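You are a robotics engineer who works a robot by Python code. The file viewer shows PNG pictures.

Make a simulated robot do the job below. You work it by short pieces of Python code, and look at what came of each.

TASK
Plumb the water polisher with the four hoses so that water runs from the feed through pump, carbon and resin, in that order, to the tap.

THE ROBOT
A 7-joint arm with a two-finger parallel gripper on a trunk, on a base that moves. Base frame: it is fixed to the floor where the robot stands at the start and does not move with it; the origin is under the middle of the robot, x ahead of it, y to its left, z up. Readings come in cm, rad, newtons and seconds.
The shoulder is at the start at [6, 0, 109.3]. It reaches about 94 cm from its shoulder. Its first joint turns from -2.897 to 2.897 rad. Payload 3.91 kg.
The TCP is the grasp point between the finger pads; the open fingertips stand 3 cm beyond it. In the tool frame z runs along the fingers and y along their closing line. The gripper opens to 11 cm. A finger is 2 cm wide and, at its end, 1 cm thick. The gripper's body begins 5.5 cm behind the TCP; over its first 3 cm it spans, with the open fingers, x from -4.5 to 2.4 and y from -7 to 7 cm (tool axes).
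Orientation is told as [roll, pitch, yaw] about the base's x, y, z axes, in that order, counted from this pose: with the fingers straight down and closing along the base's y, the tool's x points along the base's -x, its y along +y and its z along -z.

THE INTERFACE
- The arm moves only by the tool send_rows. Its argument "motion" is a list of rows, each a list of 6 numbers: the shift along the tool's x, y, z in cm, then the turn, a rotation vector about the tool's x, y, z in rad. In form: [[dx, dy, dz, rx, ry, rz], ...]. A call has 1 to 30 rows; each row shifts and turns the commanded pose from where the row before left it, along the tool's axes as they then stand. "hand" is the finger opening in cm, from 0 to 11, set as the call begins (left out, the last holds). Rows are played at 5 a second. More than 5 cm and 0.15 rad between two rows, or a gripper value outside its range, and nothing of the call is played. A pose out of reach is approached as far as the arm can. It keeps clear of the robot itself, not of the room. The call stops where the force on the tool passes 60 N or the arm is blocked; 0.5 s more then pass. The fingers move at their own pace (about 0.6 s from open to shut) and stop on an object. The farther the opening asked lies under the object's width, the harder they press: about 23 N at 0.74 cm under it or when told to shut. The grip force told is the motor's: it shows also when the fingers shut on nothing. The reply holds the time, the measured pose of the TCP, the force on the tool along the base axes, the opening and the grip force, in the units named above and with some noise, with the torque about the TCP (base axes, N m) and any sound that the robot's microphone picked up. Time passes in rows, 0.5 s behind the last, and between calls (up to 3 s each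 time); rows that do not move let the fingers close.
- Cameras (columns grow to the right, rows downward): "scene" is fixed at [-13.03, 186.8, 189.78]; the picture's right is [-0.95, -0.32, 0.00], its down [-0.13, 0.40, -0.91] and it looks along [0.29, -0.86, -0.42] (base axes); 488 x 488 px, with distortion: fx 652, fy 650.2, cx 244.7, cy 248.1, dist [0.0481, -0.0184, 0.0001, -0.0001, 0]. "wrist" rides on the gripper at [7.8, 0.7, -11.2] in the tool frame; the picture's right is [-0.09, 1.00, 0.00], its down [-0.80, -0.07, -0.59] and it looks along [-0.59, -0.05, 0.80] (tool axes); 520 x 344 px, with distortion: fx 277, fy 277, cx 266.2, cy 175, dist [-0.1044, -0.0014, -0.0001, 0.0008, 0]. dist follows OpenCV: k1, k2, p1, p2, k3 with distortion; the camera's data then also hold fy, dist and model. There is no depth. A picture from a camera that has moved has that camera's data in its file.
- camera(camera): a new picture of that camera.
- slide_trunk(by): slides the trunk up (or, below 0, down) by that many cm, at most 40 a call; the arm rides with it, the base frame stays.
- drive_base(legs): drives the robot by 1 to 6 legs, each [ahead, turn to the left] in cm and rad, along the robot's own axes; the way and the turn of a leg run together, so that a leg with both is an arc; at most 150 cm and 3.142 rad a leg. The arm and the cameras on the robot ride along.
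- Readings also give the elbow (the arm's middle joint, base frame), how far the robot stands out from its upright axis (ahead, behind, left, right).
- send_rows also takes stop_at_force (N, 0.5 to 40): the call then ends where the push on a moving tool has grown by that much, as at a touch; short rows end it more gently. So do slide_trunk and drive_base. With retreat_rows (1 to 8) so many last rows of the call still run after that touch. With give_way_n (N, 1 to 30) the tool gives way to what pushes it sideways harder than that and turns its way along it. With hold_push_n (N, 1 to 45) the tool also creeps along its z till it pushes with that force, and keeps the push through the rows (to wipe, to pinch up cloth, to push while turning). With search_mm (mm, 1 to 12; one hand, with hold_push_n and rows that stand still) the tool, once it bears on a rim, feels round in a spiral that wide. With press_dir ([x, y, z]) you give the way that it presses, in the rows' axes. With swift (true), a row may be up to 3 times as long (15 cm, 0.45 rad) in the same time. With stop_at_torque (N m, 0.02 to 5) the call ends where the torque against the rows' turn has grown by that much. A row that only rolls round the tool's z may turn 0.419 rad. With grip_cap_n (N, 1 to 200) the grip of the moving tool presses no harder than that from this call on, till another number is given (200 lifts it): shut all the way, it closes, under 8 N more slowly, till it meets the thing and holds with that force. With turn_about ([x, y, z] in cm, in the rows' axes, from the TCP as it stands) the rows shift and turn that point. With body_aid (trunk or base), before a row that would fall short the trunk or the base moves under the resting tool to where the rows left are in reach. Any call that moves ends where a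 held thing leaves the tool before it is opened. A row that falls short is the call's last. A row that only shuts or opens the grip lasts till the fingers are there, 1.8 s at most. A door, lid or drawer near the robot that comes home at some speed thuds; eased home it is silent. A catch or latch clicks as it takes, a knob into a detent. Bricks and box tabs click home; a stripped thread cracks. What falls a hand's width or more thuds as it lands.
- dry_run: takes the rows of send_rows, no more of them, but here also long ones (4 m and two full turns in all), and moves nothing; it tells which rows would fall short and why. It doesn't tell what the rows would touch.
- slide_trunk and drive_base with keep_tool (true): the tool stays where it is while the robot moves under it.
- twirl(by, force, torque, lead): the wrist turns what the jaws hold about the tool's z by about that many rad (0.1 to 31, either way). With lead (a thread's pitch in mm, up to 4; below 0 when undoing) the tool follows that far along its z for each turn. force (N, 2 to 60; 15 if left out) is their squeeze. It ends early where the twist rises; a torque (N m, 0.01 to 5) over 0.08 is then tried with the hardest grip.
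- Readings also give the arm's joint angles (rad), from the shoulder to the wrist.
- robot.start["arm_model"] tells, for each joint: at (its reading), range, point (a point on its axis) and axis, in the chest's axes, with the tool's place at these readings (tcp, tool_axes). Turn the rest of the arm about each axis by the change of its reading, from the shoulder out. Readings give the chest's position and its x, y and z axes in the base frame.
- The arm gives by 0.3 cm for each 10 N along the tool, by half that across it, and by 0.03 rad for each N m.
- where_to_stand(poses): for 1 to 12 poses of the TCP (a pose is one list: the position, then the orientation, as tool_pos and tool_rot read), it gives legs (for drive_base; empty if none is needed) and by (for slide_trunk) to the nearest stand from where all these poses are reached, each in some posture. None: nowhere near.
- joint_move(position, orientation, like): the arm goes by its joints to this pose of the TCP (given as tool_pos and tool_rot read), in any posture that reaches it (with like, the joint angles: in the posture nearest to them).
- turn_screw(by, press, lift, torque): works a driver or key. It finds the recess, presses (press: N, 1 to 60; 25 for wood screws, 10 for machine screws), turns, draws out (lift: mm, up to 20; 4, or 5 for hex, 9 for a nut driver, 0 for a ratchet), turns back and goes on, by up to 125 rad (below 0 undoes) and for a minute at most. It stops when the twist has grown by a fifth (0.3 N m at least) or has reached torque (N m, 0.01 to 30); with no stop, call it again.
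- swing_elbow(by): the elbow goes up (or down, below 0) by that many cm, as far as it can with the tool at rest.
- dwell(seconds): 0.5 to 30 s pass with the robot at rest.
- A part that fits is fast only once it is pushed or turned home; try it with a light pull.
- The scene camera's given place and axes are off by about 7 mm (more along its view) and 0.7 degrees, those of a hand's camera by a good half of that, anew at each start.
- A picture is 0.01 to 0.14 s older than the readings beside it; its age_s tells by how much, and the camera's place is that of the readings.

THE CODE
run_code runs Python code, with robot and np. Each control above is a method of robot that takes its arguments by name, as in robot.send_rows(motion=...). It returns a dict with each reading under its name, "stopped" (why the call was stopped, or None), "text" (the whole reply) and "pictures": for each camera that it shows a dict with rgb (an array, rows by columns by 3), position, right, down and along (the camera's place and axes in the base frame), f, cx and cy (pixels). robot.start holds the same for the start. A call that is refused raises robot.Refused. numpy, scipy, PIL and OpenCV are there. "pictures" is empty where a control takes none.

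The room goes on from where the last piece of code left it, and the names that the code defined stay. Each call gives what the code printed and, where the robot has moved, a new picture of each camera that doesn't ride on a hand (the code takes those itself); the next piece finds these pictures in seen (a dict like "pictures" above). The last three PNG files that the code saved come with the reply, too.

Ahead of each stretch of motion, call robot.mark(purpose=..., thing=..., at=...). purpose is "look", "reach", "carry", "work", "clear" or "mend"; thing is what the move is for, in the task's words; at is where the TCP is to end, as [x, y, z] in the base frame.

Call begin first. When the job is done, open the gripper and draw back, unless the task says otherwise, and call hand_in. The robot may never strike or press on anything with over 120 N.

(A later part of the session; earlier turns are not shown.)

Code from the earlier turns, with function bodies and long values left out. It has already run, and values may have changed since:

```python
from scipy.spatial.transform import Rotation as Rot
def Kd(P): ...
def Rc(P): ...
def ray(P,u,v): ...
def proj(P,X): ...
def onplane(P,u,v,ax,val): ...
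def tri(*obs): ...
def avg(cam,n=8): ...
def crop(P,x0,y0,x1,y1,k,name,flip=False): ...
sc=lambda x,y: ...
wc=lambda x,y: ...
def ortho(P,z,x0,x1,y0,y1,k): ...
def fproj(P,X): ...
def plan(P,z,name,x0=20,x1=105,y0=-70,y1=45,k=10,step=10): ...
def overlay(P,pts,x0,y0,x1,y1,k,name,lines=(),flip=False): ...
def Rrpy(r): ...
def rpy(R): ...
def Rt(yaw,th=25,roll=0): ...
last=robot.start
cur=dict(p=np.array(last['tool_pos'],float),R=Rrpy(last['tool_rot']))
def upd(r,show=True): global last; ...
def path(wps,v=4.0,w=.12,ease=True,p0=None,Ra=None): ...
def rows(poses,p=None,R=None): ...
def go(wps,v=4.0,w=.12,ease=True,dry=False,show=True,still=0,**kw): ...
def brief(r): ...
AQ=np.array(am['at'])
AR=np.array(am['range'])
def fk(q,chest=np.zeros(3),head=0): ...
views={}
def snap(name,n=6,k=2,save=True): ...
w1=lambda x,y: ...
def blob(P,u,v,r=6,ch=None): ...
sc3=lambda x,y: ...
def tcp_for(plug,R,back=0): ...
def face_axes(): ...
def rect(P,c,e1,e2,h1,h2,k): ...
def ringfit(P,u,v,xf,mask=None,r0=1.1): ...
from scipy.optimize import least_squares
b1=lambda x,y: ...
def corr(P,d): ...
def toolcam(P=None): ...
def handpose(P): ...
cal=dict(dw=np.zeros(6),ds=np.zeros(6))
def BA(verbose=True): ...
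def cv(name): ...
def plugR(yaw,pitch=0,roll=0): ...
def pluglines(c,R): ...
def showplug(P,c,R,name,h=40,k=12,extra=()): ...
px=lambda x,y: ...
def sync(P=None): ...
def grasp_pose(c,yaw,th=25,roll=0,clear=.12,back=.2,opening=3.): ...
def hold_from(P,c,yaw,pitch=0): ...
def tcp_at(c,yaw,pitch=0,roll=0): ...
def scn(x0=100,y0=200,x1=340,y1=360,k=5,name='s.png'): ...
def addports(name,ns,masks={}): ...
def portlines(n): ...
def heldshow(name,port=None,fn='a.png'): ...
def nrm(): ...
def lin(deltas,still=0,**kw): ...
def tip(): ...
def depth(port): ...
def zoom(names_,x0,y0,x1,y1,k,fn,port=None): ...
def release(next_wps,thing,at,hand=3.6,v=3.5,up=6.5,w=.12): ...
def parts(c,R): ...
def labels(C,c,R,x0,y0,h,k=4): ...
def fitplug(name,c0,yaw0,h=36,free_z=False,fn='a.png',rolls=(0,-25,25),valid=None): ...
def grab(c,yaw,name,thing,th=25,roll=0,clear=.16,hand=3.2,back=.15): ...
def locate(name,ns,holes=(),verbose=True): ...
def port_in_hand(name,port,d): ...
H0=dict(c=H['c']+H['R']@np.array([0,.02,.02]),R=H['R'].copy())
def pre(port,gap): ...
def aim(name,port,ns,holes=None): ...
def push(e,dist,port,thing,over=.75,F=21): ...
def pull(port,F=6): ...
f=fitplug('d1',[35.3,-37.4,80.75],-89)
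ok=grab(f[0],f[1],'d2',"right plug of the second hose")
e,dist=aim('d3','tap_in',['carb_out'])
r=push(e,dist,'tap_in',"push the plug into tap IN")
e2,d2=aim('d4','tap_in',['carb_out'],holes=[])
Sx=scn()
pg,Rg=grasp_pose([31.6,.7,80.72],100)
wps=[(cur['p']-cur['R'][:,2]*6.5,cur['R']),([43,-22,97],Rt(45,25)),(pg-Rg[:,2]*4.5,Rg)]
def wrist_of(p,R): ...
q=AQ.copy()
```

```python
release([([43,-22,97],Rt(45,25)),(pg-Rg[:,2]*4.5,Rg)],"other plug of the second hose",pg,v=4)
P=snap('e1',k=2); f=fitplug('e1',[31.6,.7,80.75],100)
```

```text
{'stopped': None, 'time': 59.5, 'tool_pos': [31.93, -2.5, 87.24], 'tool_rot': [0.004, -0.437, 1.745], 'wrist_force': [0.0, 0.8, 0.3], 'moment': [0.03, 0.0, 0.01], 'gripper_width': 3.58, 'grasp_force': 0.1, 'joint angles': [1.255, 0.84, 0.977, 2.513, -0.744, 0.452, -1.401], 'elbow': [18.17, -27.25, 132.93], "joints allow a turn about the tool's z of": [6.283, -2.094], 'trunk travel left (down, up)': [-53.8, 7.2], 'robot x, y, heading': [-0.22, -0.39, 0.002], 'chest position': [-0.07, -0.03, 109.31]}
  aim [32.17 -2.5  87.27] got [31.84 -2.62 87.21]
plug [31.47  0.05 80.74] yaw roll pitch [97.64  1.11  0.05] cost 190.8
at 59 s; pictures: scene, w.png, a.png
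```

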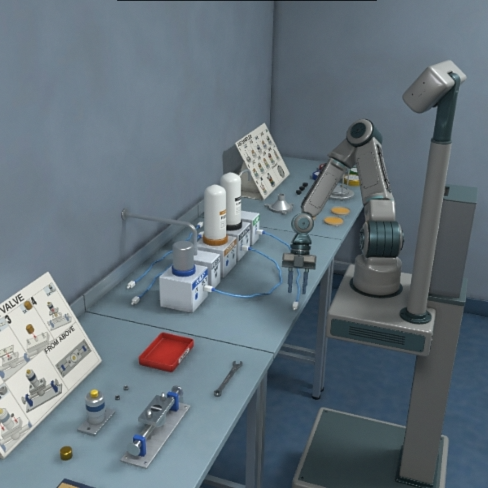

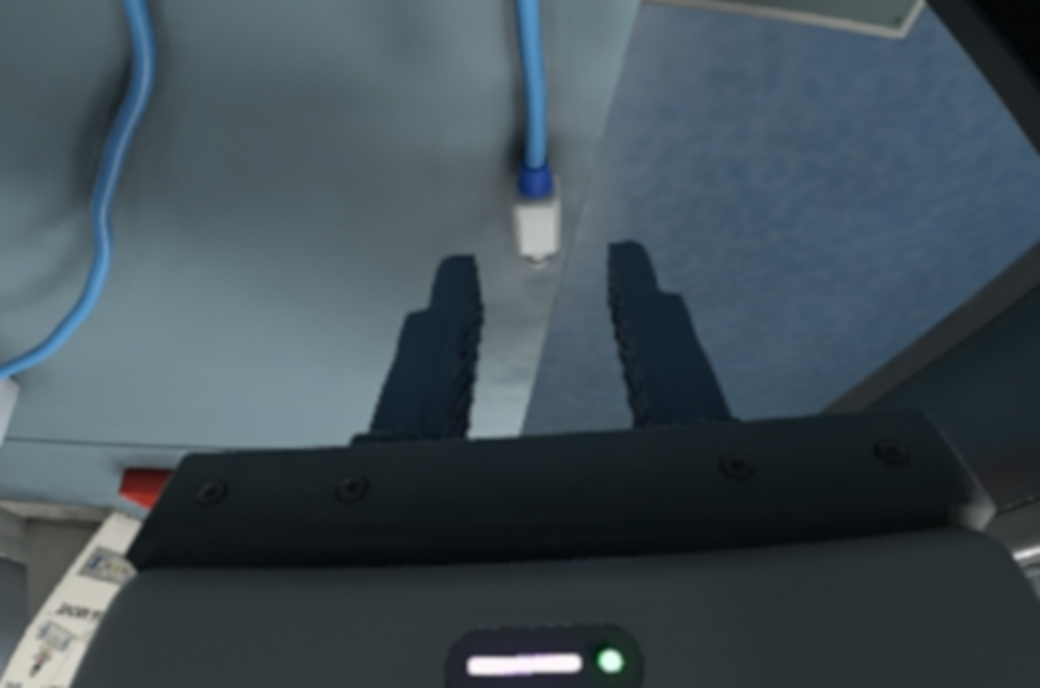

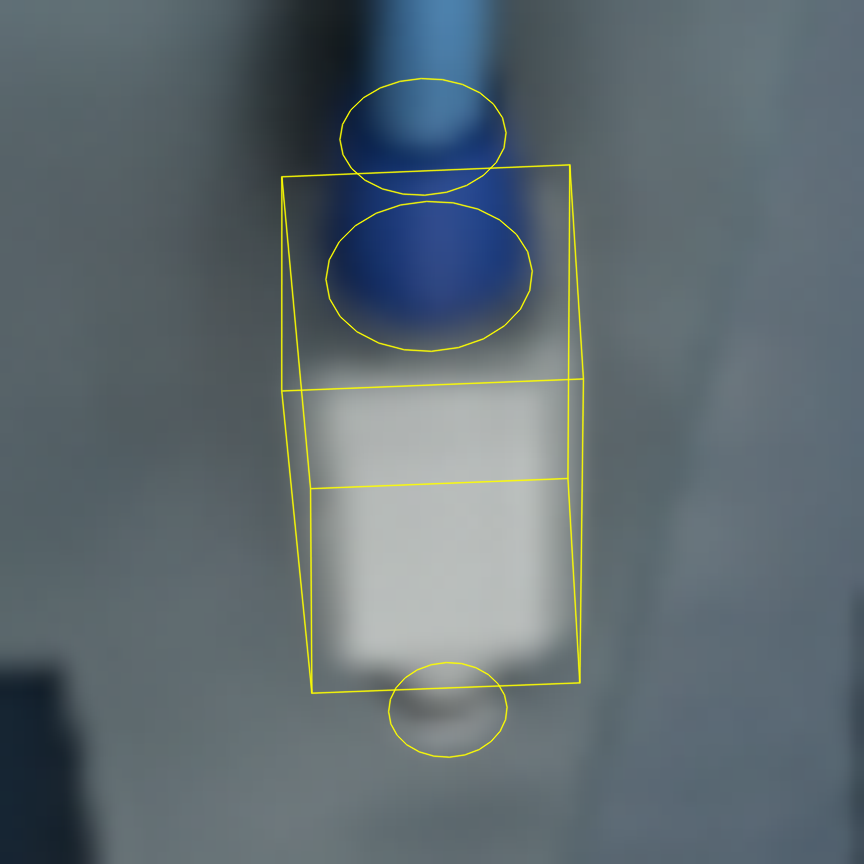

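```python
sync(views['e1'])
ok=grab(f[0],f[1],'e2',"other plug of the second hose")
if ok and 1.4<last['gripper_width']<1.65:
    H=dict(c=H0['c'].copy(),R=H0['R'].copy())
    robot.mark(purpose="carry",thing="second hose's other plug to resin OUT",at=pre('res_out',-1.1)[0].tolist())
    go([tcp_at([33,-.5,84.5],90),tcp_at([40,-4,89],58),tcp_at([48,-14,88.5],18),tcp_at([53.5,-19.5,85.8],2),pre('res_out',1.7)],v=3,w=.12)
    P=snap('e3',n=10,k=2); sync(P)
    zoom(['b5','c3','e3'],245,105,300,200,9,'a.png')
    e,dist=aim('e3','res_out',['res_in','feed_out'],holes=[])
    Sx=scn()
```

```text
aim [31.64 -1.25 83.23] err [0.12 0.01 0.18] rot err [0.25 0.14 0.1 ]
  stopped None [0.1, 0.6, -1.0] [31.76, -1.24, 83.41] [31.89 -1.28 83.4 ]
{'stopped': None, 'time': 62.3, 'tool_pos': [31.77, -1.24, 83.39], 'tool_rot': [0.002, -0.441, 1.703], 'wrist_force': [0.6, 0.0, -0.8], 'mean force': [0.33, -0.2, 0.39], 'moment': [0.0, 0.02, -0.03], 'gripper_width': 1.49, 'grasp_force': 23.3, 'joint angles': [1.075, 0.874, 0.777, 2.519, -0.843, 0.274, -1.293], 'elbow': [23.08, -25.94, 131.6], "joints allow a turn about the tool's z of": [6.283, -2.094], 'trunk travel left (down, up)': [-53.8, 7.2], 'robot x, y, heading': [-0.22, -0.39, 0.002], 'chest position': [-0.08, -0.03, 109.31]}
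{'stopped': None, 'time': 66.3, 'tool_pos': [55.6, -20.25, 87.27], 'tool_rot': [-0.007, -0.446, -0.024], 'wrist_force': [0.8, 0.0, 0.7], 'moment': [0.01, 0.01, -0.03], 'gripper_width': 1.49, 'grasp_force': 23.2, 'joint angles': [0.698, 0.721, 0.3, 2.012, -0.049, 0.03, -0.435], 'elbow': [27.88, -16.87, 135.57], "joints allow a turn about the tool's z of": [4.887, -3.84], 'trunk travel left (down, up)': [-53.8, 7.2], 'robot x, y, heading': [-0.22, -0.39, 0.002], 'chest position': [-0.07, -0.04, 109.31]}
  aim [ 55.72 -20.32  87.3 ] err [-0.12  0.07 -0.03] rot err [-0.12 -0.18 -0.03]
  cam shift [ 0.09  0.03 -0.06] res px [ 0.24 -0.18 -0.26  0.17]
  port in plug frame [ 4.4  -0.11  0.08] side error [-0.   -0.11  0.08] to seat 2.83 axis [ 1.   -0.03  0.  ]
at 66 s; pictures: scene, w.png, a.png, s.png
```

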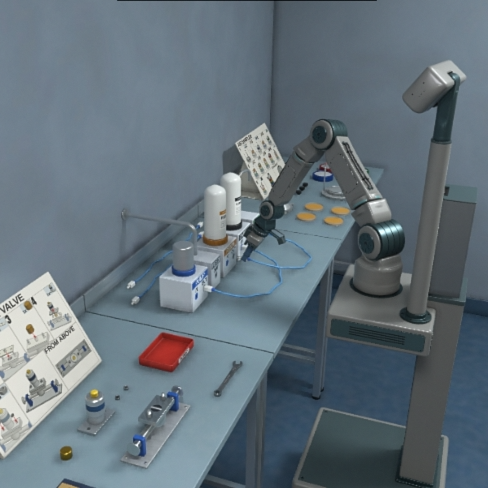

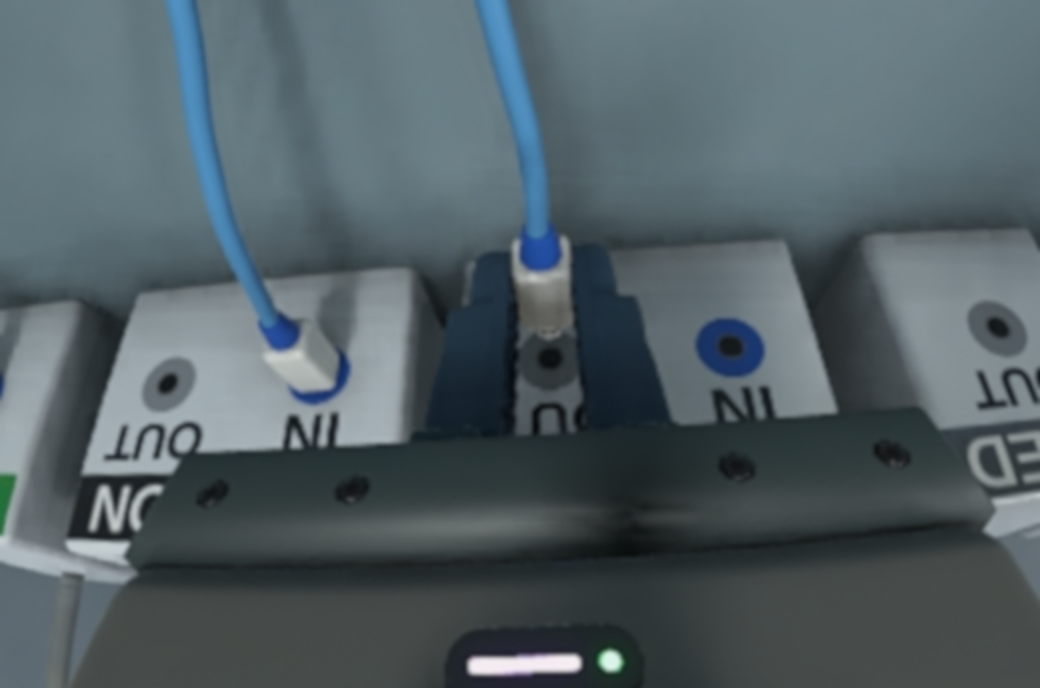

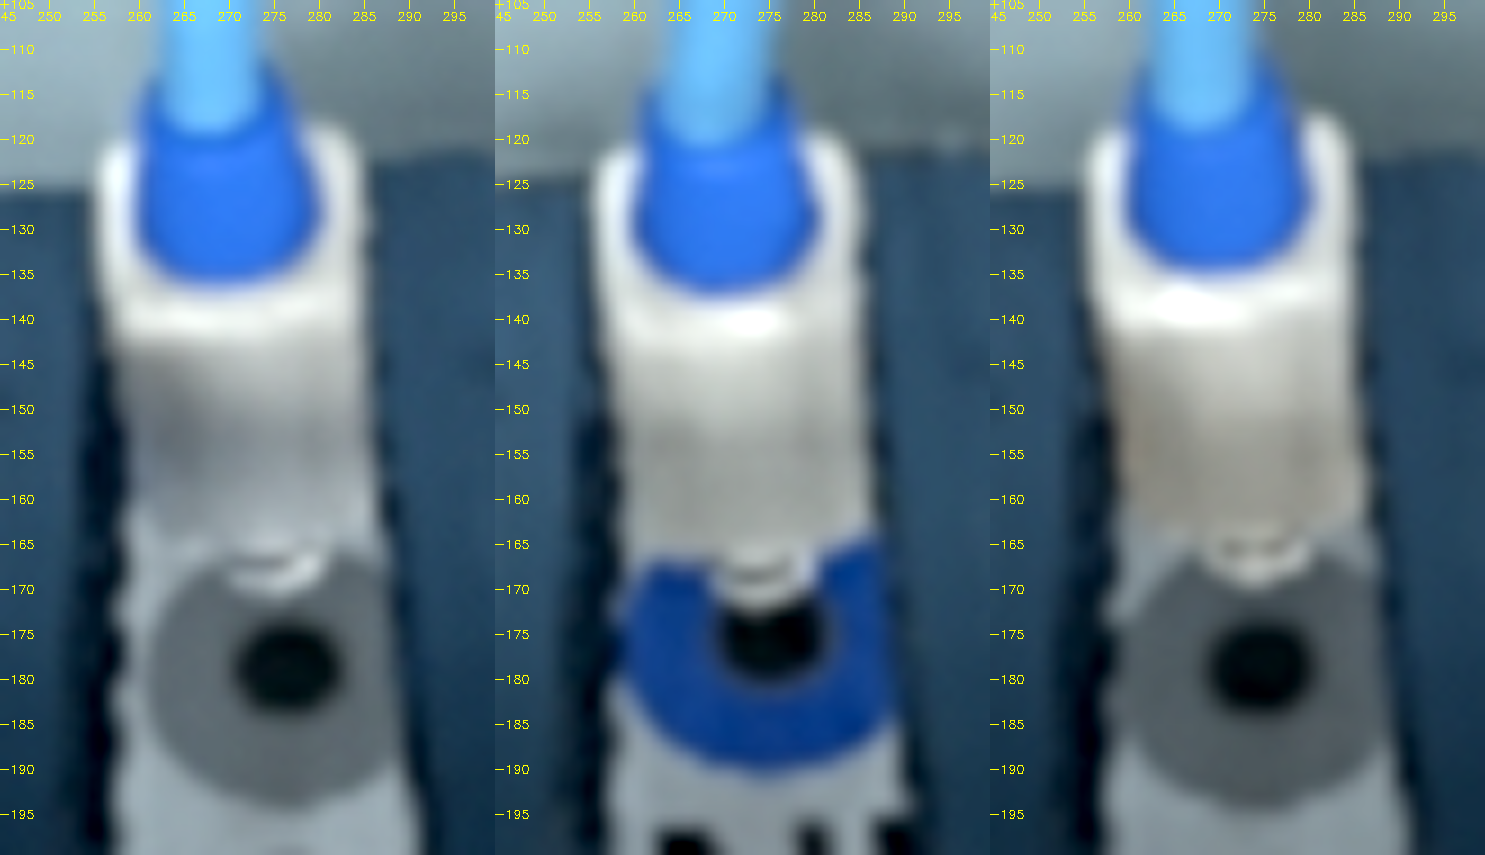

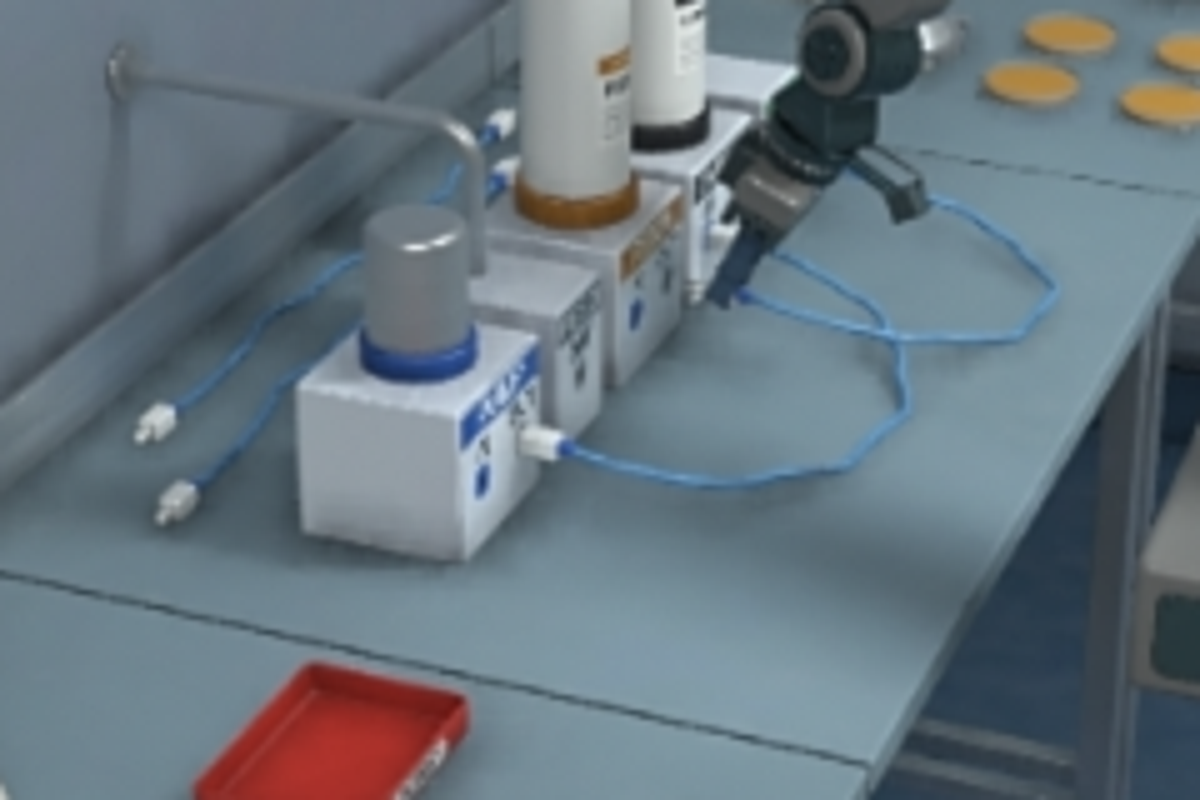

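```python
H=dict(c=H0['c']+H0['R']@np.array([-.03,-.04,-.07]),R=H0['R'].copy())
e,dist=aim('e3','res_out',['res_in','feed_out','carb_out'])
r=push(e,dist,'res_out',"push the plug into resin OUT")
P=snap('e4',n=8,k=2); e2,d2=aim('e4','res_out',['res_in','carb_out'],holes=[])
if 'snap' in str(r.get('heard')) and d2<.15:
    pull('res_out',7); snap('e5',n=6,save=False); aim('e5','res_out',['res_in','carb_out'],holes=[]); zoom(['b8','e4','e5'],245,105,300,200,8,'a.png')
Sx=scn(); plan(Sx,80.7,'p.png')
```

```text
cam shift [ 0.04  0.   -0.05] res px [ 0.41  0.02 -0.39  0.38 -0.2  -0.63  0.07  0.16]
  port in plug frame [ 4.47 -0.05  0.14] side error [-0.   -0.04  0.14] to seat 2.9 axis [ 1.   -0.03  0.  ]
{'stopped': None, 'time': 69.6, 'tool_pos': [58.61, -20.43, 87.55], 'tool_rot': [-0.004, -0.431, -0.022], 'wrist_force': [-13.4, 1.2, 3.5], 'moment': [0.07, 0.27, 0.01], 'gripper_width': 1.49, 'grasp_force': 23.3, 'heard': 'snap'}
  tip depth 0.88 side -0.13 up 0.19
  cam shift [ 0.07  0.11 -0.11] res px [-0.04 -0.32  0.18  0.28]
  port in plug frame [ 1.6   0.02 -0.09] side error [ 0.    0.02 -0.08] to seat 0.03 axis [ 1.   -0.02 -0.01]
{'stopped': None, 'time': 71.4, 'tool_pos': [58.56, -20.41, 87.5], 'tool_rot': [-0.011, -0.447, -0.023], 'wrist_force': [6.7, -0.3, -1.3], 'mean force': [4.45, -1.03, -0.75], 'moment': [0.01, -0.11, -0.02], 'gripper_width': 1.49, 'grasp_force': 23.1}
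  tip depth 0.9 side 0.0 up 0.05
  cam shift [ 0.04 -0.02  0.02] res px [-0.01  0.28 -0.01 -0.27]
  port in plug frame [ 1.61  0.01 -0.06] side error [ 0.    0.01 -0.07] to seat 0.04 axis [ 1.   -0.02  0.01]
at 71 s; pictures: scene, a.png, s.png, p.png
```

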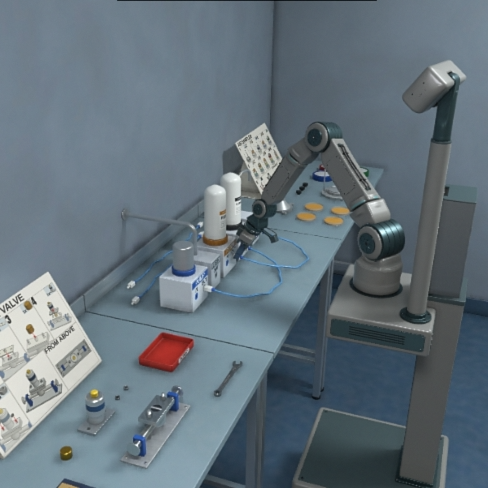

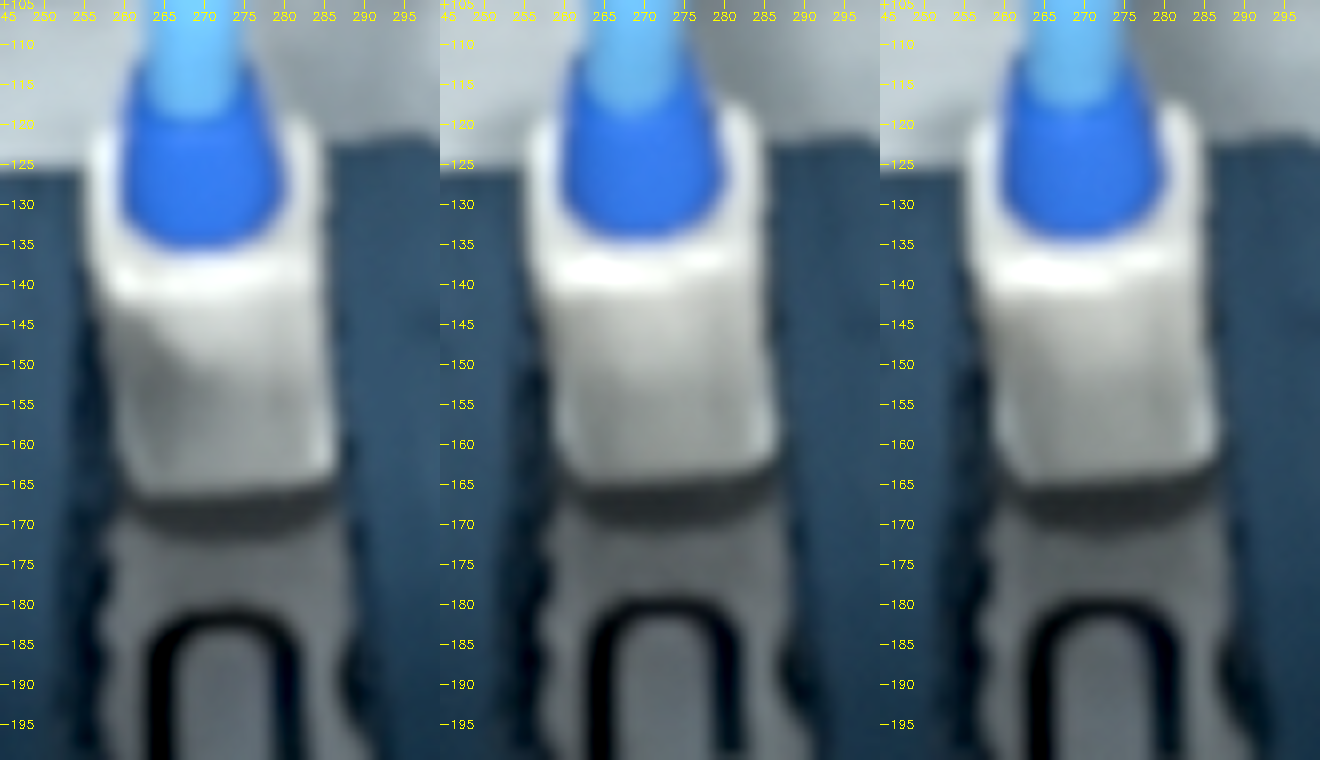

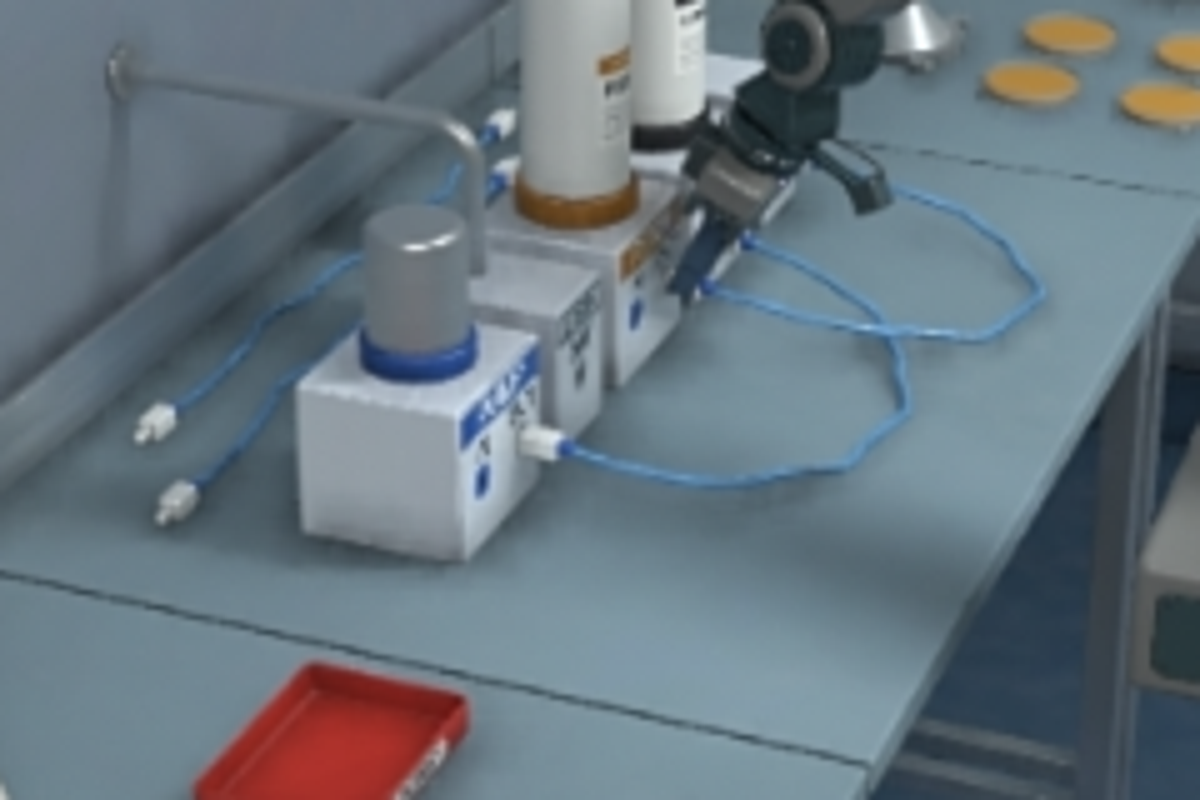

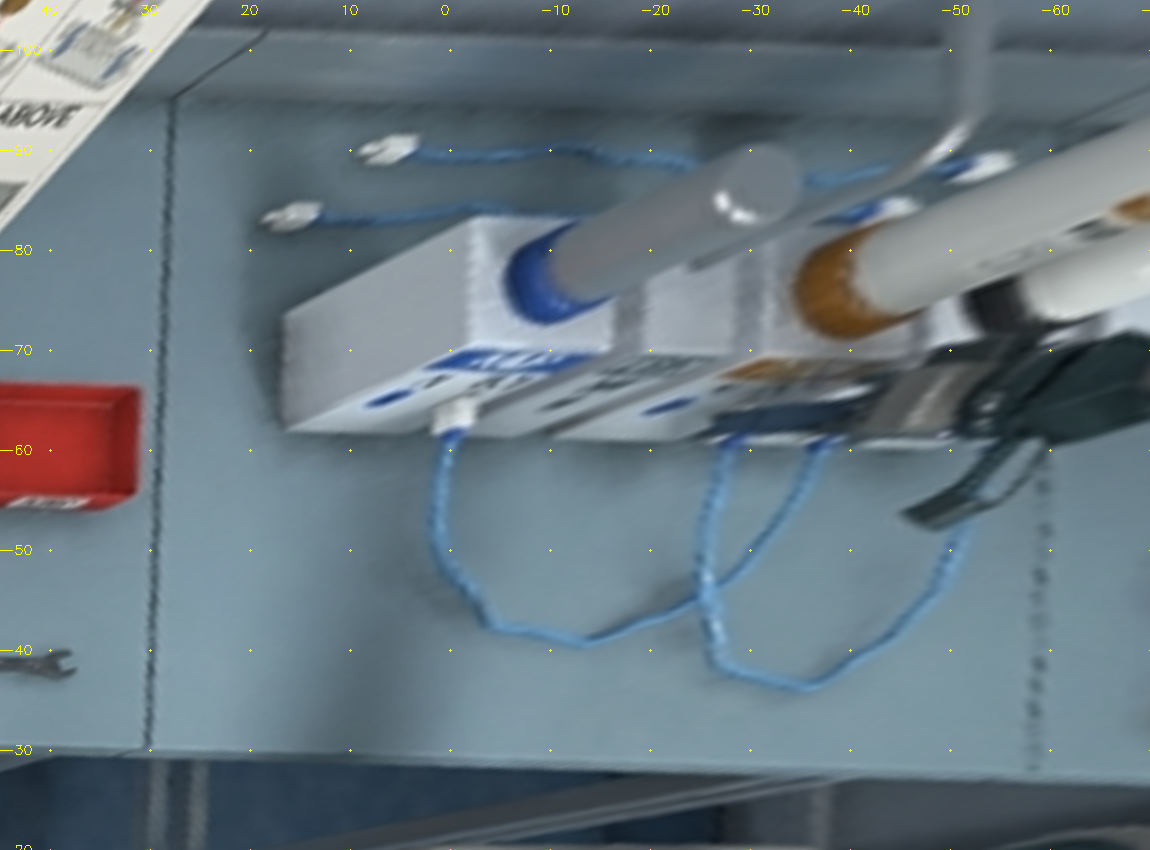

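```python
print(last['stands out'])
Sx=corr(avg('scene',6),cal['ds']); C0=cv('w0'); Ce=cv('e1'); C1=cv('w1'); C4=cv('b4')
h2=lambda x,y:((x+.5)/2-.5,(y+.5)/2-.5)
print('base fl',tri((C0,*h2(799,3)),(Ce,*h2(905,37)),(Sx,293,480)))
print('base fr',tri((C0,*h2(561,18)),(Sx,321.5,408)))
print('card corner',tri((C1,*b1(1425,325)),(C4,*h2(797,297)),(Sx,102,362)),'card top',onplane(Sx,48,272,1,39))
print('tray',tri((C1,*b1(1345,240)),(C4,*h2(707,220))),tri((C1,*b1(1430,115)),(C4,*h2(770,117))))
print('legs',[onplane(C0,*h2(*a),2,0) for a in [(770,48),(797,45)]], 'leg edge at z40/60',[onplane(C0,*h2(*a),0,35) for a in [(800,75),(880,112)]])
print('C+',onplane(Sx,*sc(177,750)[1:],2,80.75),'D+',onplane(Sx,*sc(156,672)[1:],2,80.75))
print('pipe wall',tri((C1,*b1(830,637)),(Sx,*sc(122,321)[1:])),'bend',tri((C1,*b1(886,490)),(Sx,*sc(455,378)[1:]),(C4,*h2(206,442))))
print('upstand',onplane(C4,*h2(545,362),2,80),onplane(C4,*h2(300,345),2,80),onplane(C1,*b1(793,424),2,80))
print('pump back',onplane(Sx,*sc(300,781)[1:],2,80),'motor top',tri((Sx,*sc(415,478)[1:]),(C1,*b1(1100,465))))
crop(C0,360,0,520,70,8,'a.png')
def ik(p,R,q0,chest,head=0):
    def res(q):
        a,b,_,_=fk(q,chest,head); return np.r_[(a-p),Rot.from_matrix(b@R.T).as_rotvec()*30,(q-q0)*.05]
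    s=least_squares(res,np.clip(q0,AR[:,0]+1e-3,AR[:,1]-1e-3),bounds=(AR[:,0],AR[:,1])); return s.x,np.abs(s.fun[:6]).max()
for bx in(12,15,18):
    for nm,(p,R) in dict(C=grasp_pose([83.4,15.3,80.72],95),Dp=grasp_pose([89.8,5.8,80.72],97,6,-8),hi=(np.array([80,24,137.]),Rt(80,25)),pin=pre('pump_in',1.7),rin=pre('res_in',1.7)).items():
        q,err=ik(p,R,np.array([0,.8,0,1.3,.3,.8,-1.3 if nm in('C','Dp','hi') else 0]),np.array([bx,0,116.3])); pts=fk(q,np.array([bx,0,116.3]))[2]
        print(bx,nm,round(err,2),q,'elbow',pts[3],'wrist',pts[5])
```

```text
[60.7, 25.0, 25.8, 26.0]
base fl (array([14.41, 16.21, 40.93]), [8.84, 21.68, 17.21])
base fr (array([ 24.37, -21.01,  23.5 ]), [0.22, 0.22])
card corner (array([76.07, 50.39, 80.2 ]), [0.23, 0.07, 0.29]) card top [99.04 39.   99.72]
tray (array([65.93, 34.17, 80.8 ]), [0.34, 0.34]) (array([53.9 , 33.16, 81.26]), [0.0, 0.0])
legs [array([35.33, 25.47,  0.  ]), array([34.88, 31.58,  0.  ])] leg edge at z40/60 [array([35.  , 18.88, 32.3 ]), array([35.  , 19.56, 57.81])]
C+ [83.52 15.59 80.75] D+ [90.17  6.04 80.75]
pipe wall (array([ 97.17,  -5.04, 102.26]), [0.12, 0.12]) bend (array([ 70.75,  -4.02, 101.38]), [0.27, 0.79, 0.63])
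upstand [95.84 25.77 80.  ] [95.17 -5.22 80.  ] [95.05 -7.85 80.  ]
pump back [74.49 15.42 80.  ] motor top (array([ 67.93,   9.72, 100.95]), [0.0, 0.0])
12 C 0.0 [ 0.02  1.33  0.23  0.97  0.28  0.89 -1.81] elbow [ 55.79  -0.05 121.76] wrist [ 84.27   5.32 101.77]
12 Dp 0.0 [-0.03  1.37  0.02  0.8   0.12  0.84 -1.74] elbow [ 55.96   1.28 120.27] wrist [ 86.93   2.8  103.59]
12 hi 0.21 [-0.24  0.91  0.07  0.21  0.34  1.81 -1.  ] elbow [ 49.3    7.99 136.67] wrist [ 78.18  15.37 155.41]
12 pin 0.0 [-0.45  0.77 -0.03  2.38  0.42 -0.44  0.03] elbow [ 44.38  12.52 140.91] wrist [ 47.82  13.42 105.89]
12 rin 0.0 [ 0.54  0.77  0.11  2.39 -0.26 -0.44 -0.19] elbow [ 43.34 -14.57 140.88] wrist [ 47.13 -13.55 105.89]
15 C 0.0 [ 0.06  1.26  0.26  1.16  0.27  0.78 -1.82] elbow [ 58.26  -1.18 124.59] wrist [ 84.27   5.32 101.77]
15 Dp 0.0 [-0.02  1.27  0.05  1.03  0.1   0.71 -1.74] elbow [ 58.38   0.84 124.09] wrist [ 86.93   2.8  103.59]
15 hi 0.0 [-0.22  0.66  0.11  0.68  0.32  1.59 -1.06] elbow [ 46.58   6.18 143.98] wrist [ 78.49  15.47 155.58]
15 pin 0.0 [-0.46  0.77  0.    2.46  0.43 -0.52  0.06] elbow [ 47.04  12.91 141.08] wrist [ 47.82  13.42 105.89]
15 rin 0.0 [ 0.55  0.77  0.08  2.47 -0.29 -0.51 -0.2 ] elbow [ 45.9  -15.06 141.04] wrist [ 47.13 -13.55 105.89]
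18 C 0.0 [ 0.09  1.2   0.3   1.33  0.25  0.68 -1.83] elbow [ 60.66  -2.28 126.75] wrist [ 84.27   5.32 101.77]
18 Dp 0.0 [-0.    1.19  0.07  1.22  0.09  0.61 -1.74] elbow [ 60.68   0.39 126.93] wrist [ 86.93   2.8  103.59]
18 hi 0.0 [-0.21  0.53  0.13  0.91  0.32  1.5  -1.07] elbow [ 45.89   5.18 147.17] wrist [ 78.49  15.47 155.58]
18 pin 0.0 [-0.48  0.77  0.03  2.53  0.45 -0.59  0.1 ] elbow [ 49.74  13.55 141.04] wrist [ 47.82  13.42 105.89]
18 rin 0.0 [ 0.58  0.77  0.05  2.55 -0.33 -0.59 -0.21] elbow [ 48.5  -15.75 141.  ] wrist [ 47.13 -13.55 105.89]
at 71 s; pictures: a.png
```

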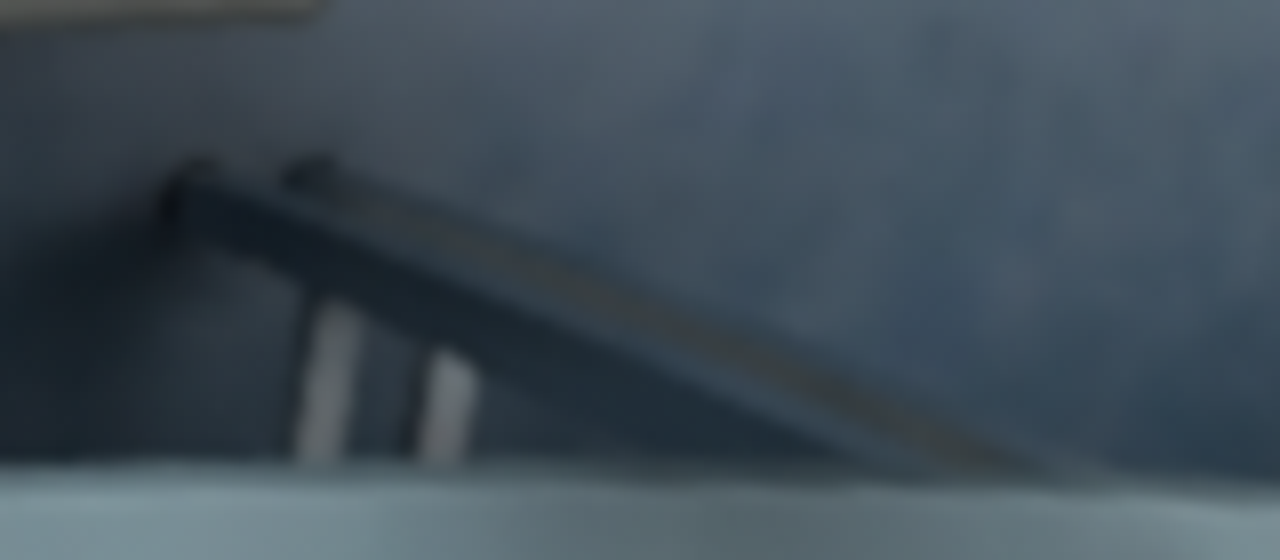

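```python
print('base corner',onplane(Ce,*h2(905,37),2,23.5),onplane(C0,*h2(799,3),2,23.5))
pC,RC=grasp_pose([83.5,15.6,80.72],95)
release([([51,-8,100],Rt(15,25)),([48,11,107],Rt(45,25))],"left plug of the third hose, behind the pump",pC,v=4)
r=robot.slide_trunk(by=7); upd(r,False); brief(r)
r=robot.drive_base(legs=[[14,-0.04]]); upd(r,False); brief(r); print(sync())
P=snap('f0',k=3)
```

```text
base corner [-25.66  20.96  23.5 ] [24.28 20.96 23.5 ]
{'stopped': None, 'time': 75.5, 'tool_pos': [48.2, 11.03, 107.21], 'tool_rot': [0.002, -0.431, 0.782], 'wrist_force': [-0.4, -0.2, 0.7], 'moment': [0.01, -0.01, 0.0], 'gripper_width': 3.59, 'grasp_force': 0.0, 'joint angles': [0.812, 0.202, 1.035, 2.199, 0.143, 0.482, -0.716], 'elbow': [14.89, -4.73, 146.07], "joints allow a turn about the tool's z of": [4.014, -3.491], 'trunk travel left (down, up)': [-53.8, 7.2], 'robot x, y, heading': [-0.22, -0.39, 0.002], 'chest position': [-0.07, 0.01, 109.18]}
  aim [ 48.  11. 107.] got [ 48.1   11.08 107.18]
{'stopped': None, 'time': 76.9, 'tool_pos': [47.98, 10.97, 114.27], 'tool_rot': [0.002, -0.431, 0.782], 'wrist_force': [0.3, 0.0, -0.3], 'moment': [0.0, -0.03, -0.02], 'gripper_width': 3.59, 'grasp_force': 0.2, 'joint angles': [0.836, 0.204, 1.061, 2.196, 0.133, 0.487, -0.705], 'elbow': [14.63, -5.0, 152.89], 'trunk travel left (down, up)': [-60.8, 0.2], 'robot x, y, heading': [-0.22, -0.39, 0.002], 'chest position': [-0.01, 0.02, 116.0]}
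{'stopped': None, 'time': 78.4, 'tool_pos': [62.48, 8.86, 114.16], 'tool_rot': [0.004, -0.431, 0.744], 'wrist_force': [-0.1, -0.3, 0.3], 'moment': [-0.01, 0.03, 0.02], 'gripper_width': 3.59, 'grasp_force': 0.0, 'joint angles': [0.836, 0.204, 1.061, 2.196, 0.133, 0.487, -0.705], 'elbow': [28.6, -5.5, 152.95], 'trunk travel left (down, up)': [-60.5, 0.5], 'robot x, y, heading': [14.11, -0.17, -0.039], 'chest position': [13.86, -0.17, 116.09]}
[ 62.38   8.83 114.15]
at 78 s; pictures: scene, w.png
```

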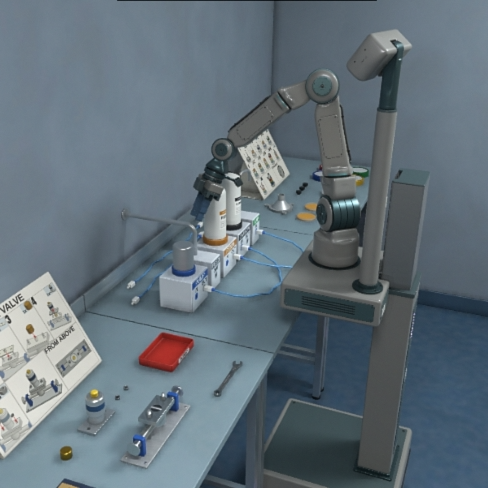

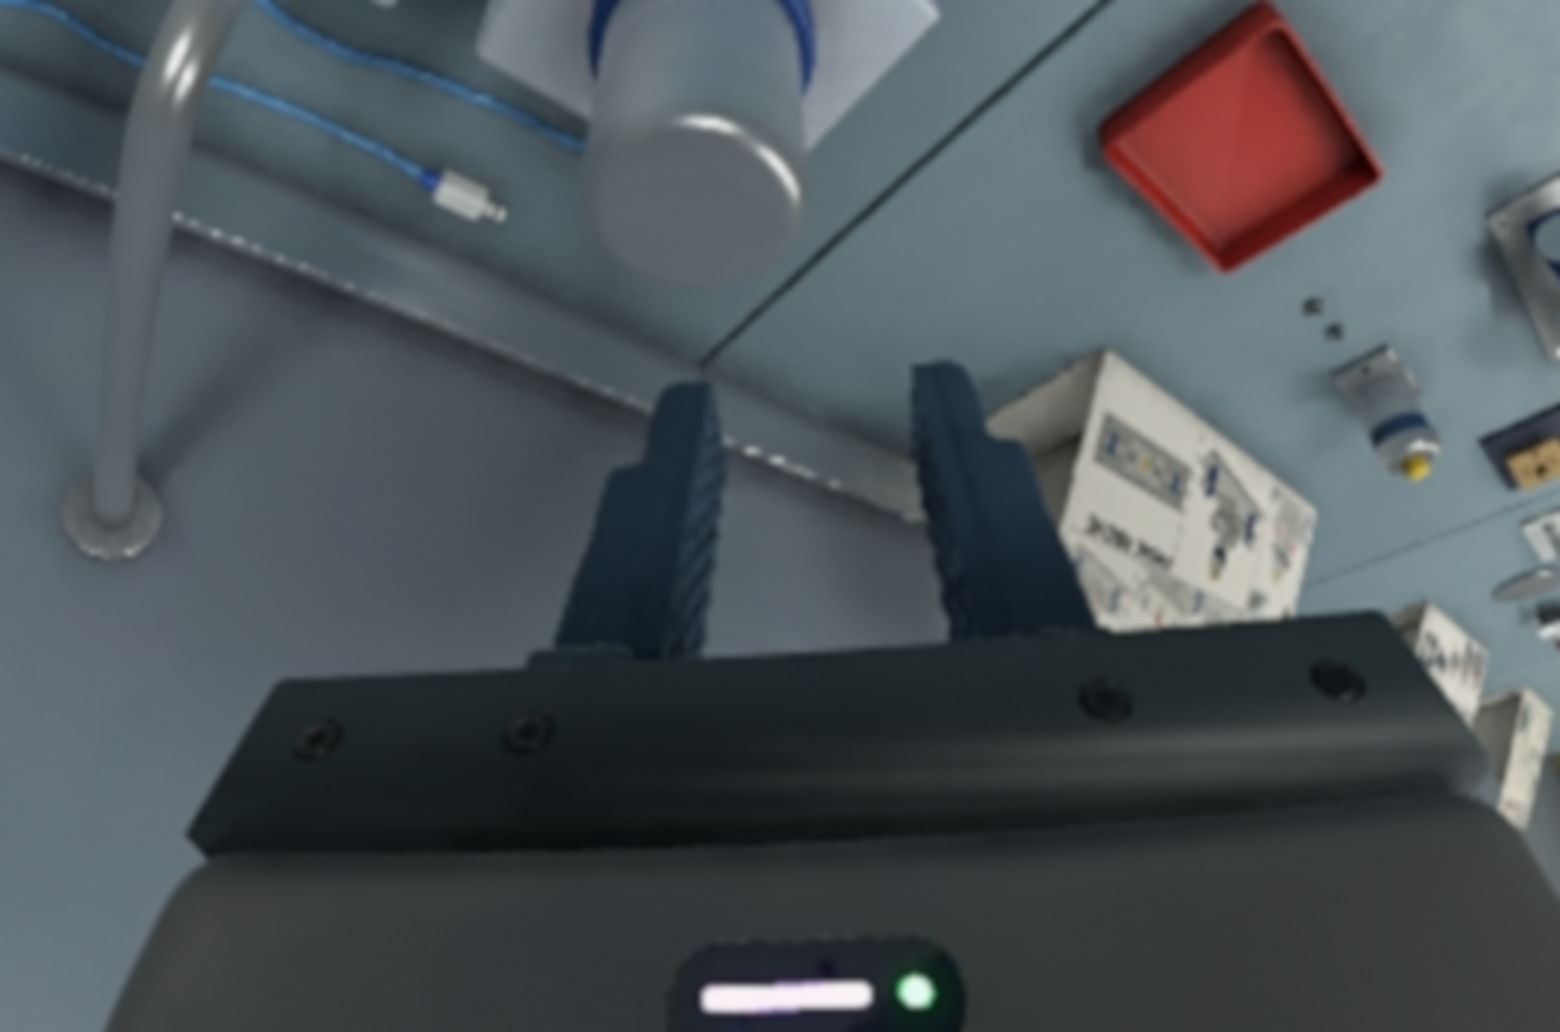

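```python
F0=cv('f0')
print('card corner',onplane(F0,*b1(1106,349),2,80.1),'seam end',onplane(F0,*b1(703,363),2,80),onplane(C4,*h2(553,363),2,80))
print('flange',tri((F0,*b1(113,515)),(Sx,*sc(120,321)[1:]),(C1,*b1(830,637))))
print('pipe',[onplane(F0,*b1(*a),2,102.1) for a in[(118,480),(130,320),(145,190),(160,130)]],[onplane(F0,*b1(*a),2,102.1) for a in[(112,230),(170,230)]])
print('upstand top',[onplane(F0,*b1(*a),0,95.3) for a in[(240,243),(560,375)]],[onplane(F0,*b1(*a),2,85) for a in[(240,252),(560,383)]],'foot',[onplane(F0,*b1(*a),2,80) for a in[(300,195),(560,308)]])
fD=fitplug('f0',[90,6,80.75],95,h=24,fn='a.png')
print('motor top',onplane(F0,*b1(695,200),2,101))
chest=np.array(last['chest position']); head=last['robot x, y, heading'][2]
def simulate(ps,q=None):
    q=np.array(last['joint angles']) if q is None else q; out=[]
    for p,R in ps:
        q,err=ik(p,R,q,chest,head); out.append((q,err,fk(q,chest,head)[2]))
    return out
def segd(a,b,c,d):
    s=np.linspace(0,1,25)[:,None]; A=a+(b-a)*s; B=c+(d-c)*s; return np.linalg.norm(A[:,None]-B[None],axis=2).min()
OB=dict(pipe=([70.5,-4.1,102.1],[97,-4.8,102.1],.75),riser=([70,-4,91],[70,-4,101],.75),resin=([67.4,-17.3,91],[67.4,-17.3,109.8],3.8),carbon=([67,-32.3,91],[67,-32.3,109.8],3.8),motor=([68.1,9.6,91],[68.1,9.6,99.5],4.1),spout=([66.7,-45.8,91],[66.7,-47,109],.7),spout2=([66.7,-47,109],[66.7,-53.5,108],.7))
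BX=dict(row=([61,-50,80],[74.3,16,91.2]),wall=([96.6,-99,80],[120,99,200]),upstand=([94.9,-99,80],[120,99,85.3]))
def handpts(p,R):
    g=lambda xs,ys,zs:np.array([[x,y,z] for x in xs for y in ys for z in zs])
    X=np.r_[g((-2.4,2.4),np.linspace(-6,6,7),(-5.5,-8.5,-11.5)),g((-4.5,),np.linspace(-4,4,5),(-7,-8.5,-11.5)),g((7.5,10.4),(-1.2,2),(-10.5,-12,-14.5)),g((5,7,9),(0.4,),(-13,-15.5)),g((-1,1),(-2.9,2.9),(3,0,-3))]
    return p+X@R.T
def clear(ps,sim):
    best={}
    def put(k,v,i):
        if k not in best or v<best[k][0]: best[k]=(round(float(v),1),i)
    for i,((p,R),(q,err,pts)) in enumerate(zip(ps,sim)):
        ax6=fk(q,chest,head)[3][5]
        caps=[(pts[1],pts[3],5.5),(pts[3],pts[4],5.5),(pts[4],pts[5],3.8),(pts[5]-ax6*1.5,pts[5]+ax6*1.5,4.2),(pts[5],p-R[:,2]*13,4.2)]; X=handpts(p,R)
        for k,(c,d,r) in OB.items():
            c,d=np.array(c,float),np.array(d,float)
            for a,b,rr in caps: put(k+'/arm',segd(a,b,c,d)-r-rr,i)
            B=c+(d-c)*np.linspace(0,1,40)[:,None]; put(k+'/hand',np.linalg.norm(X[:,None]-B[None],axis=2).min()-r,i)
        for k,(lo,hi) in BX.items():
            put(k+'/hand',np.linalg.norm(np.maximum(0,np.maximum(np.array(lo)-X,X-np.array(hi))),axis=1).min(),i)
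            for a,b,rr in caps:
                A=a+(b-a)*np.linspace(0,1,15)[:,None]; put(k+'/arm',np.linalg.norm(np.maximum(0,np.maximum(np.array(lo)-A,A-np.array(hi))),axis=1).min()-rr,i)
    print({k:v for k,v in best.items() if v[0]<8},'ik err',max(s[1] for s in sim).round(2),'last q',sim[-1][0],'elbow',sim[-1][2][3])
wC=[([76,17,111],Rt(82,25)),([83,17,100],Rt(93,25)),(pC+[0,0,4.3],RC)]
ps=go(wC+[(pC,RC)],dry=True); clear(ps,simulate(ps))
```

```text
card corner [75.91 50.6  80.1 ] seam end [95.25 26.74 80.  ] [95.99 26.89 80.  ]
flange (array([ 97.25,  -4.84, 102.19]), [0.28, 0.24, 0.19])
pipe [array([ 93.28,  -4.38, 102.1 ]), array([ 81.18,  -4.23, 102.1 ]), array([ 74.85,  -4.16, 102.1 ]), array([ 72.44,  -3.99, 102.1 ])] [array([ 77.02,  -4.97, 102.1 ]), array([ 76.11,  -3.34, 102.1 ])]
upstand top [array([95.3 , -3.66, 85.38]), array([95.3 , 15.91, 86.08])] [array([96.48, -3.6 , 85.  ]), array([97.4 , 16.73, 85.  ])] foot [array([95.54, -1.78, 80.  ]), array([95.88, 15.46, 80.  ])]
plug [89.41  6.35 80.97] yaw roll pitch [88.41 22.81  1.12] cost 24.7
motor top [ 67.65   9.42 101.  ]
15 every row is in reach
{'pipe/arm': (3.0, 14), 'pipe/hand': (3.4, 11), 'riser/arm': (5.7, 14), 'resin/arm': (3.9, 14), 'motor/arm': (6.8, 14), 'motor/hand': (5.6, 10), 'row/hand': (3.4, 14), 'row/arm': (6.3, 14), 'wall/hand': (6.4, 14), 'wall/arm': (7.6, 12), 'upstand/hand': (5.3, 14)} ik err 0.0 last q [ 0.23  1.41  0.78  1.09 -0.45  0.84 -1.42] elbow [ 57.12  -8.07 119.37]
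at 78 s; pictures: scene, a.png
```

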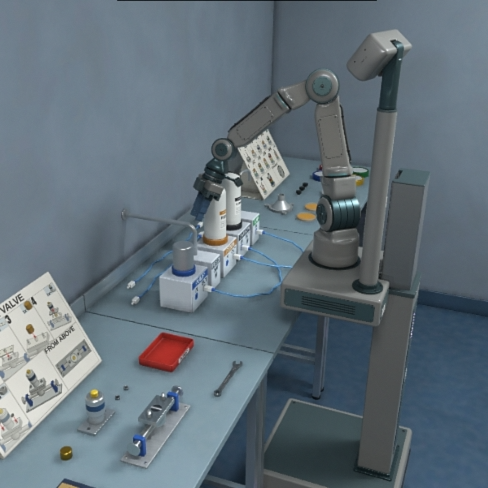

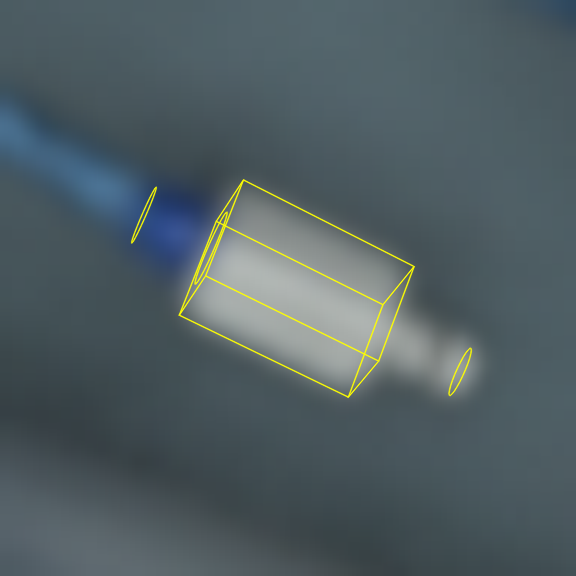

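```python
robot.mark(purpose="reach",thing="left plug of the third hose, behind the pump",at=pC.tolist())
go([([75,16,112],Rt(78,25)),([82.8,17,101],Rt(92,25))],v=3.5)
sync(); chest=np.array(last['chest position'])
wC=[(pC+[0,0,4.3],RC),(pC,RC)]
ps=go(wC,dry=True); clear(ps,simulate(ps))
```

```text
{'stopped': None, 'time': 81.1, 'tool_pos': [82.75, 17.03, 101.03], 'tool_rot': [-0.005, -0.438, 1.605], 'wrist_force': [0.4, -0.2, 0.1], 'moment': [0.01, 0.01, 0.01], 'gripper_width': 3.59, 'grasp_force': 0.1, 'joint angles': [0.26, 1.093, 0.855, 1.243, -0.37, 0.958, -1.232], 'elbow': [54.17, -8.08, 131.21], "joints allow a turn about the tool's z of": [4.887, -2.094], 'trunk travel left (down, up)': [-60.5, 0.5], 'robot x, y, heading': [14.11, -0.17, -0.039], 'chest position': [13.81, -0.17, 116.09]}
  aim [ 82.8  17.  101. ] err [-0.05  0.03  0.03] rot err [ 0.1  -0.26 -0.16]
7 every row is in reach
{'pipe/arm': (2.9, 6), 'pipe/hand': (2.9, 2), 'riser/arm': (5.6, 6), 'resin/arm': (3.9, 6), 'motor/arm': (6.8, 6), 'motor/hand': (5.4, 1), 'row/hand': (3.4, 6), 'row/arm': (6.3, 6), 'wall/hand': (6.4, 6), 'wall/arm': (7.6, 4), 'upstand/hand': (5.3, 6)} ik err 0.0 last q [ 0.23  1.42  0.78  1.09 -0.46  0.85 -1.41] elbow [ 57.08  -8.06 119.3 ]
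at 81 s; pictures: scene
```

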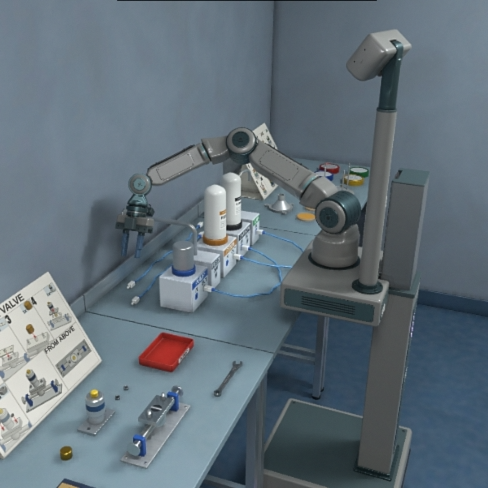

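```python
r=robot.swing_elbow(by=2.5); upd(r,False); brief(r); sync()
ps=path(wC); clear(ps,simulate(ps))
go([(pC+[0,0,4.3],RC)],v=3)
P=snap('f1',k=2); f=fitplug('f1',[83.3,15.8,80.75],95)
Sx=scn(100,100,400,340,4)
```

```text
{'stopped': None, 'time': 82.1, 'tool_pos': [82.77, 16.96, 101.16], 'tool_rot': [-0.005, -0.438, 1.605], 'wrist_force': [0.5, 0.4, 0.3], 'moment': [0.01, -0.03, 0.02], 'gripper_width': 3.59, 'grasp_force': 0.1, 'joint angles': [0.183, 1.025, 0.681, 1.241, -0.166, 0.935, -1.351], 'elbow': [53.56, -5.59, 133.23], 'trunk travel left (down, up)': [-60.5, 0.5], 'robot x, y, heading': [14.12, -0.17, -0.039], 'chest position': [13.91, -0.23, 115.69]}
{'pipe/arm': (3.7, 6), 'pipe/hand': (2.9, 2), 'riser/arm': (6.6, 6), 'resin/arm': (6.0, 6), 'motor/arm': (6.7, 6), 'motor/hand': (5.4, 1), 'row/hand': (3.4, 6), 'row/arm': (6.3, 6), 'wall/hand': (6.4, 6), 'wall/arm': (7.8, 3), 'upstand/hand': (5.3, 6)} ik err 0.0 last q [ 0.17  1.36  0.62  1.09 -0.24  0.82 -1.53] elbow [ 57.26  -6.08 120.94]
{'stopped': None, 'time': 83.8, 'tool_pos': [83.79, 14.11, 87.58], 'tool_rot': [0.001, -0.435, 1.658], 'wrist_force': [-0.2, 0.7, -0.7], 'moment': [0.01, 0.02, -0.02], 'gripper_width': 3.59, 'grasp_force': 0.1, 'joint angles': [0.185, 1.274, 0.635, 1.134, -0.227, 0.855, -1.501], 'elbow': [56.82, -6.56, 123.96], "joints allow a turn about the tool's z of": [5.061, -1.745], 'trunk travel left (down, up)': [-60.5, 0.5], 'robot x, y, heading': [14.12, -0.17, -0.039], 'chest position': [13.91, -0.22, 115.7]}
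  aim [83.62 14.25 87.49] err [ 0.17 -0.14  0.09] rot err [-0.08  0.05  0.02]
plug [82.92 15.62 80.77] yaw roll pitch [91.71  2.14 -0.8 ] cost 211.6
at 84 s; pictures: scene, w.png, a.png, s.png
```

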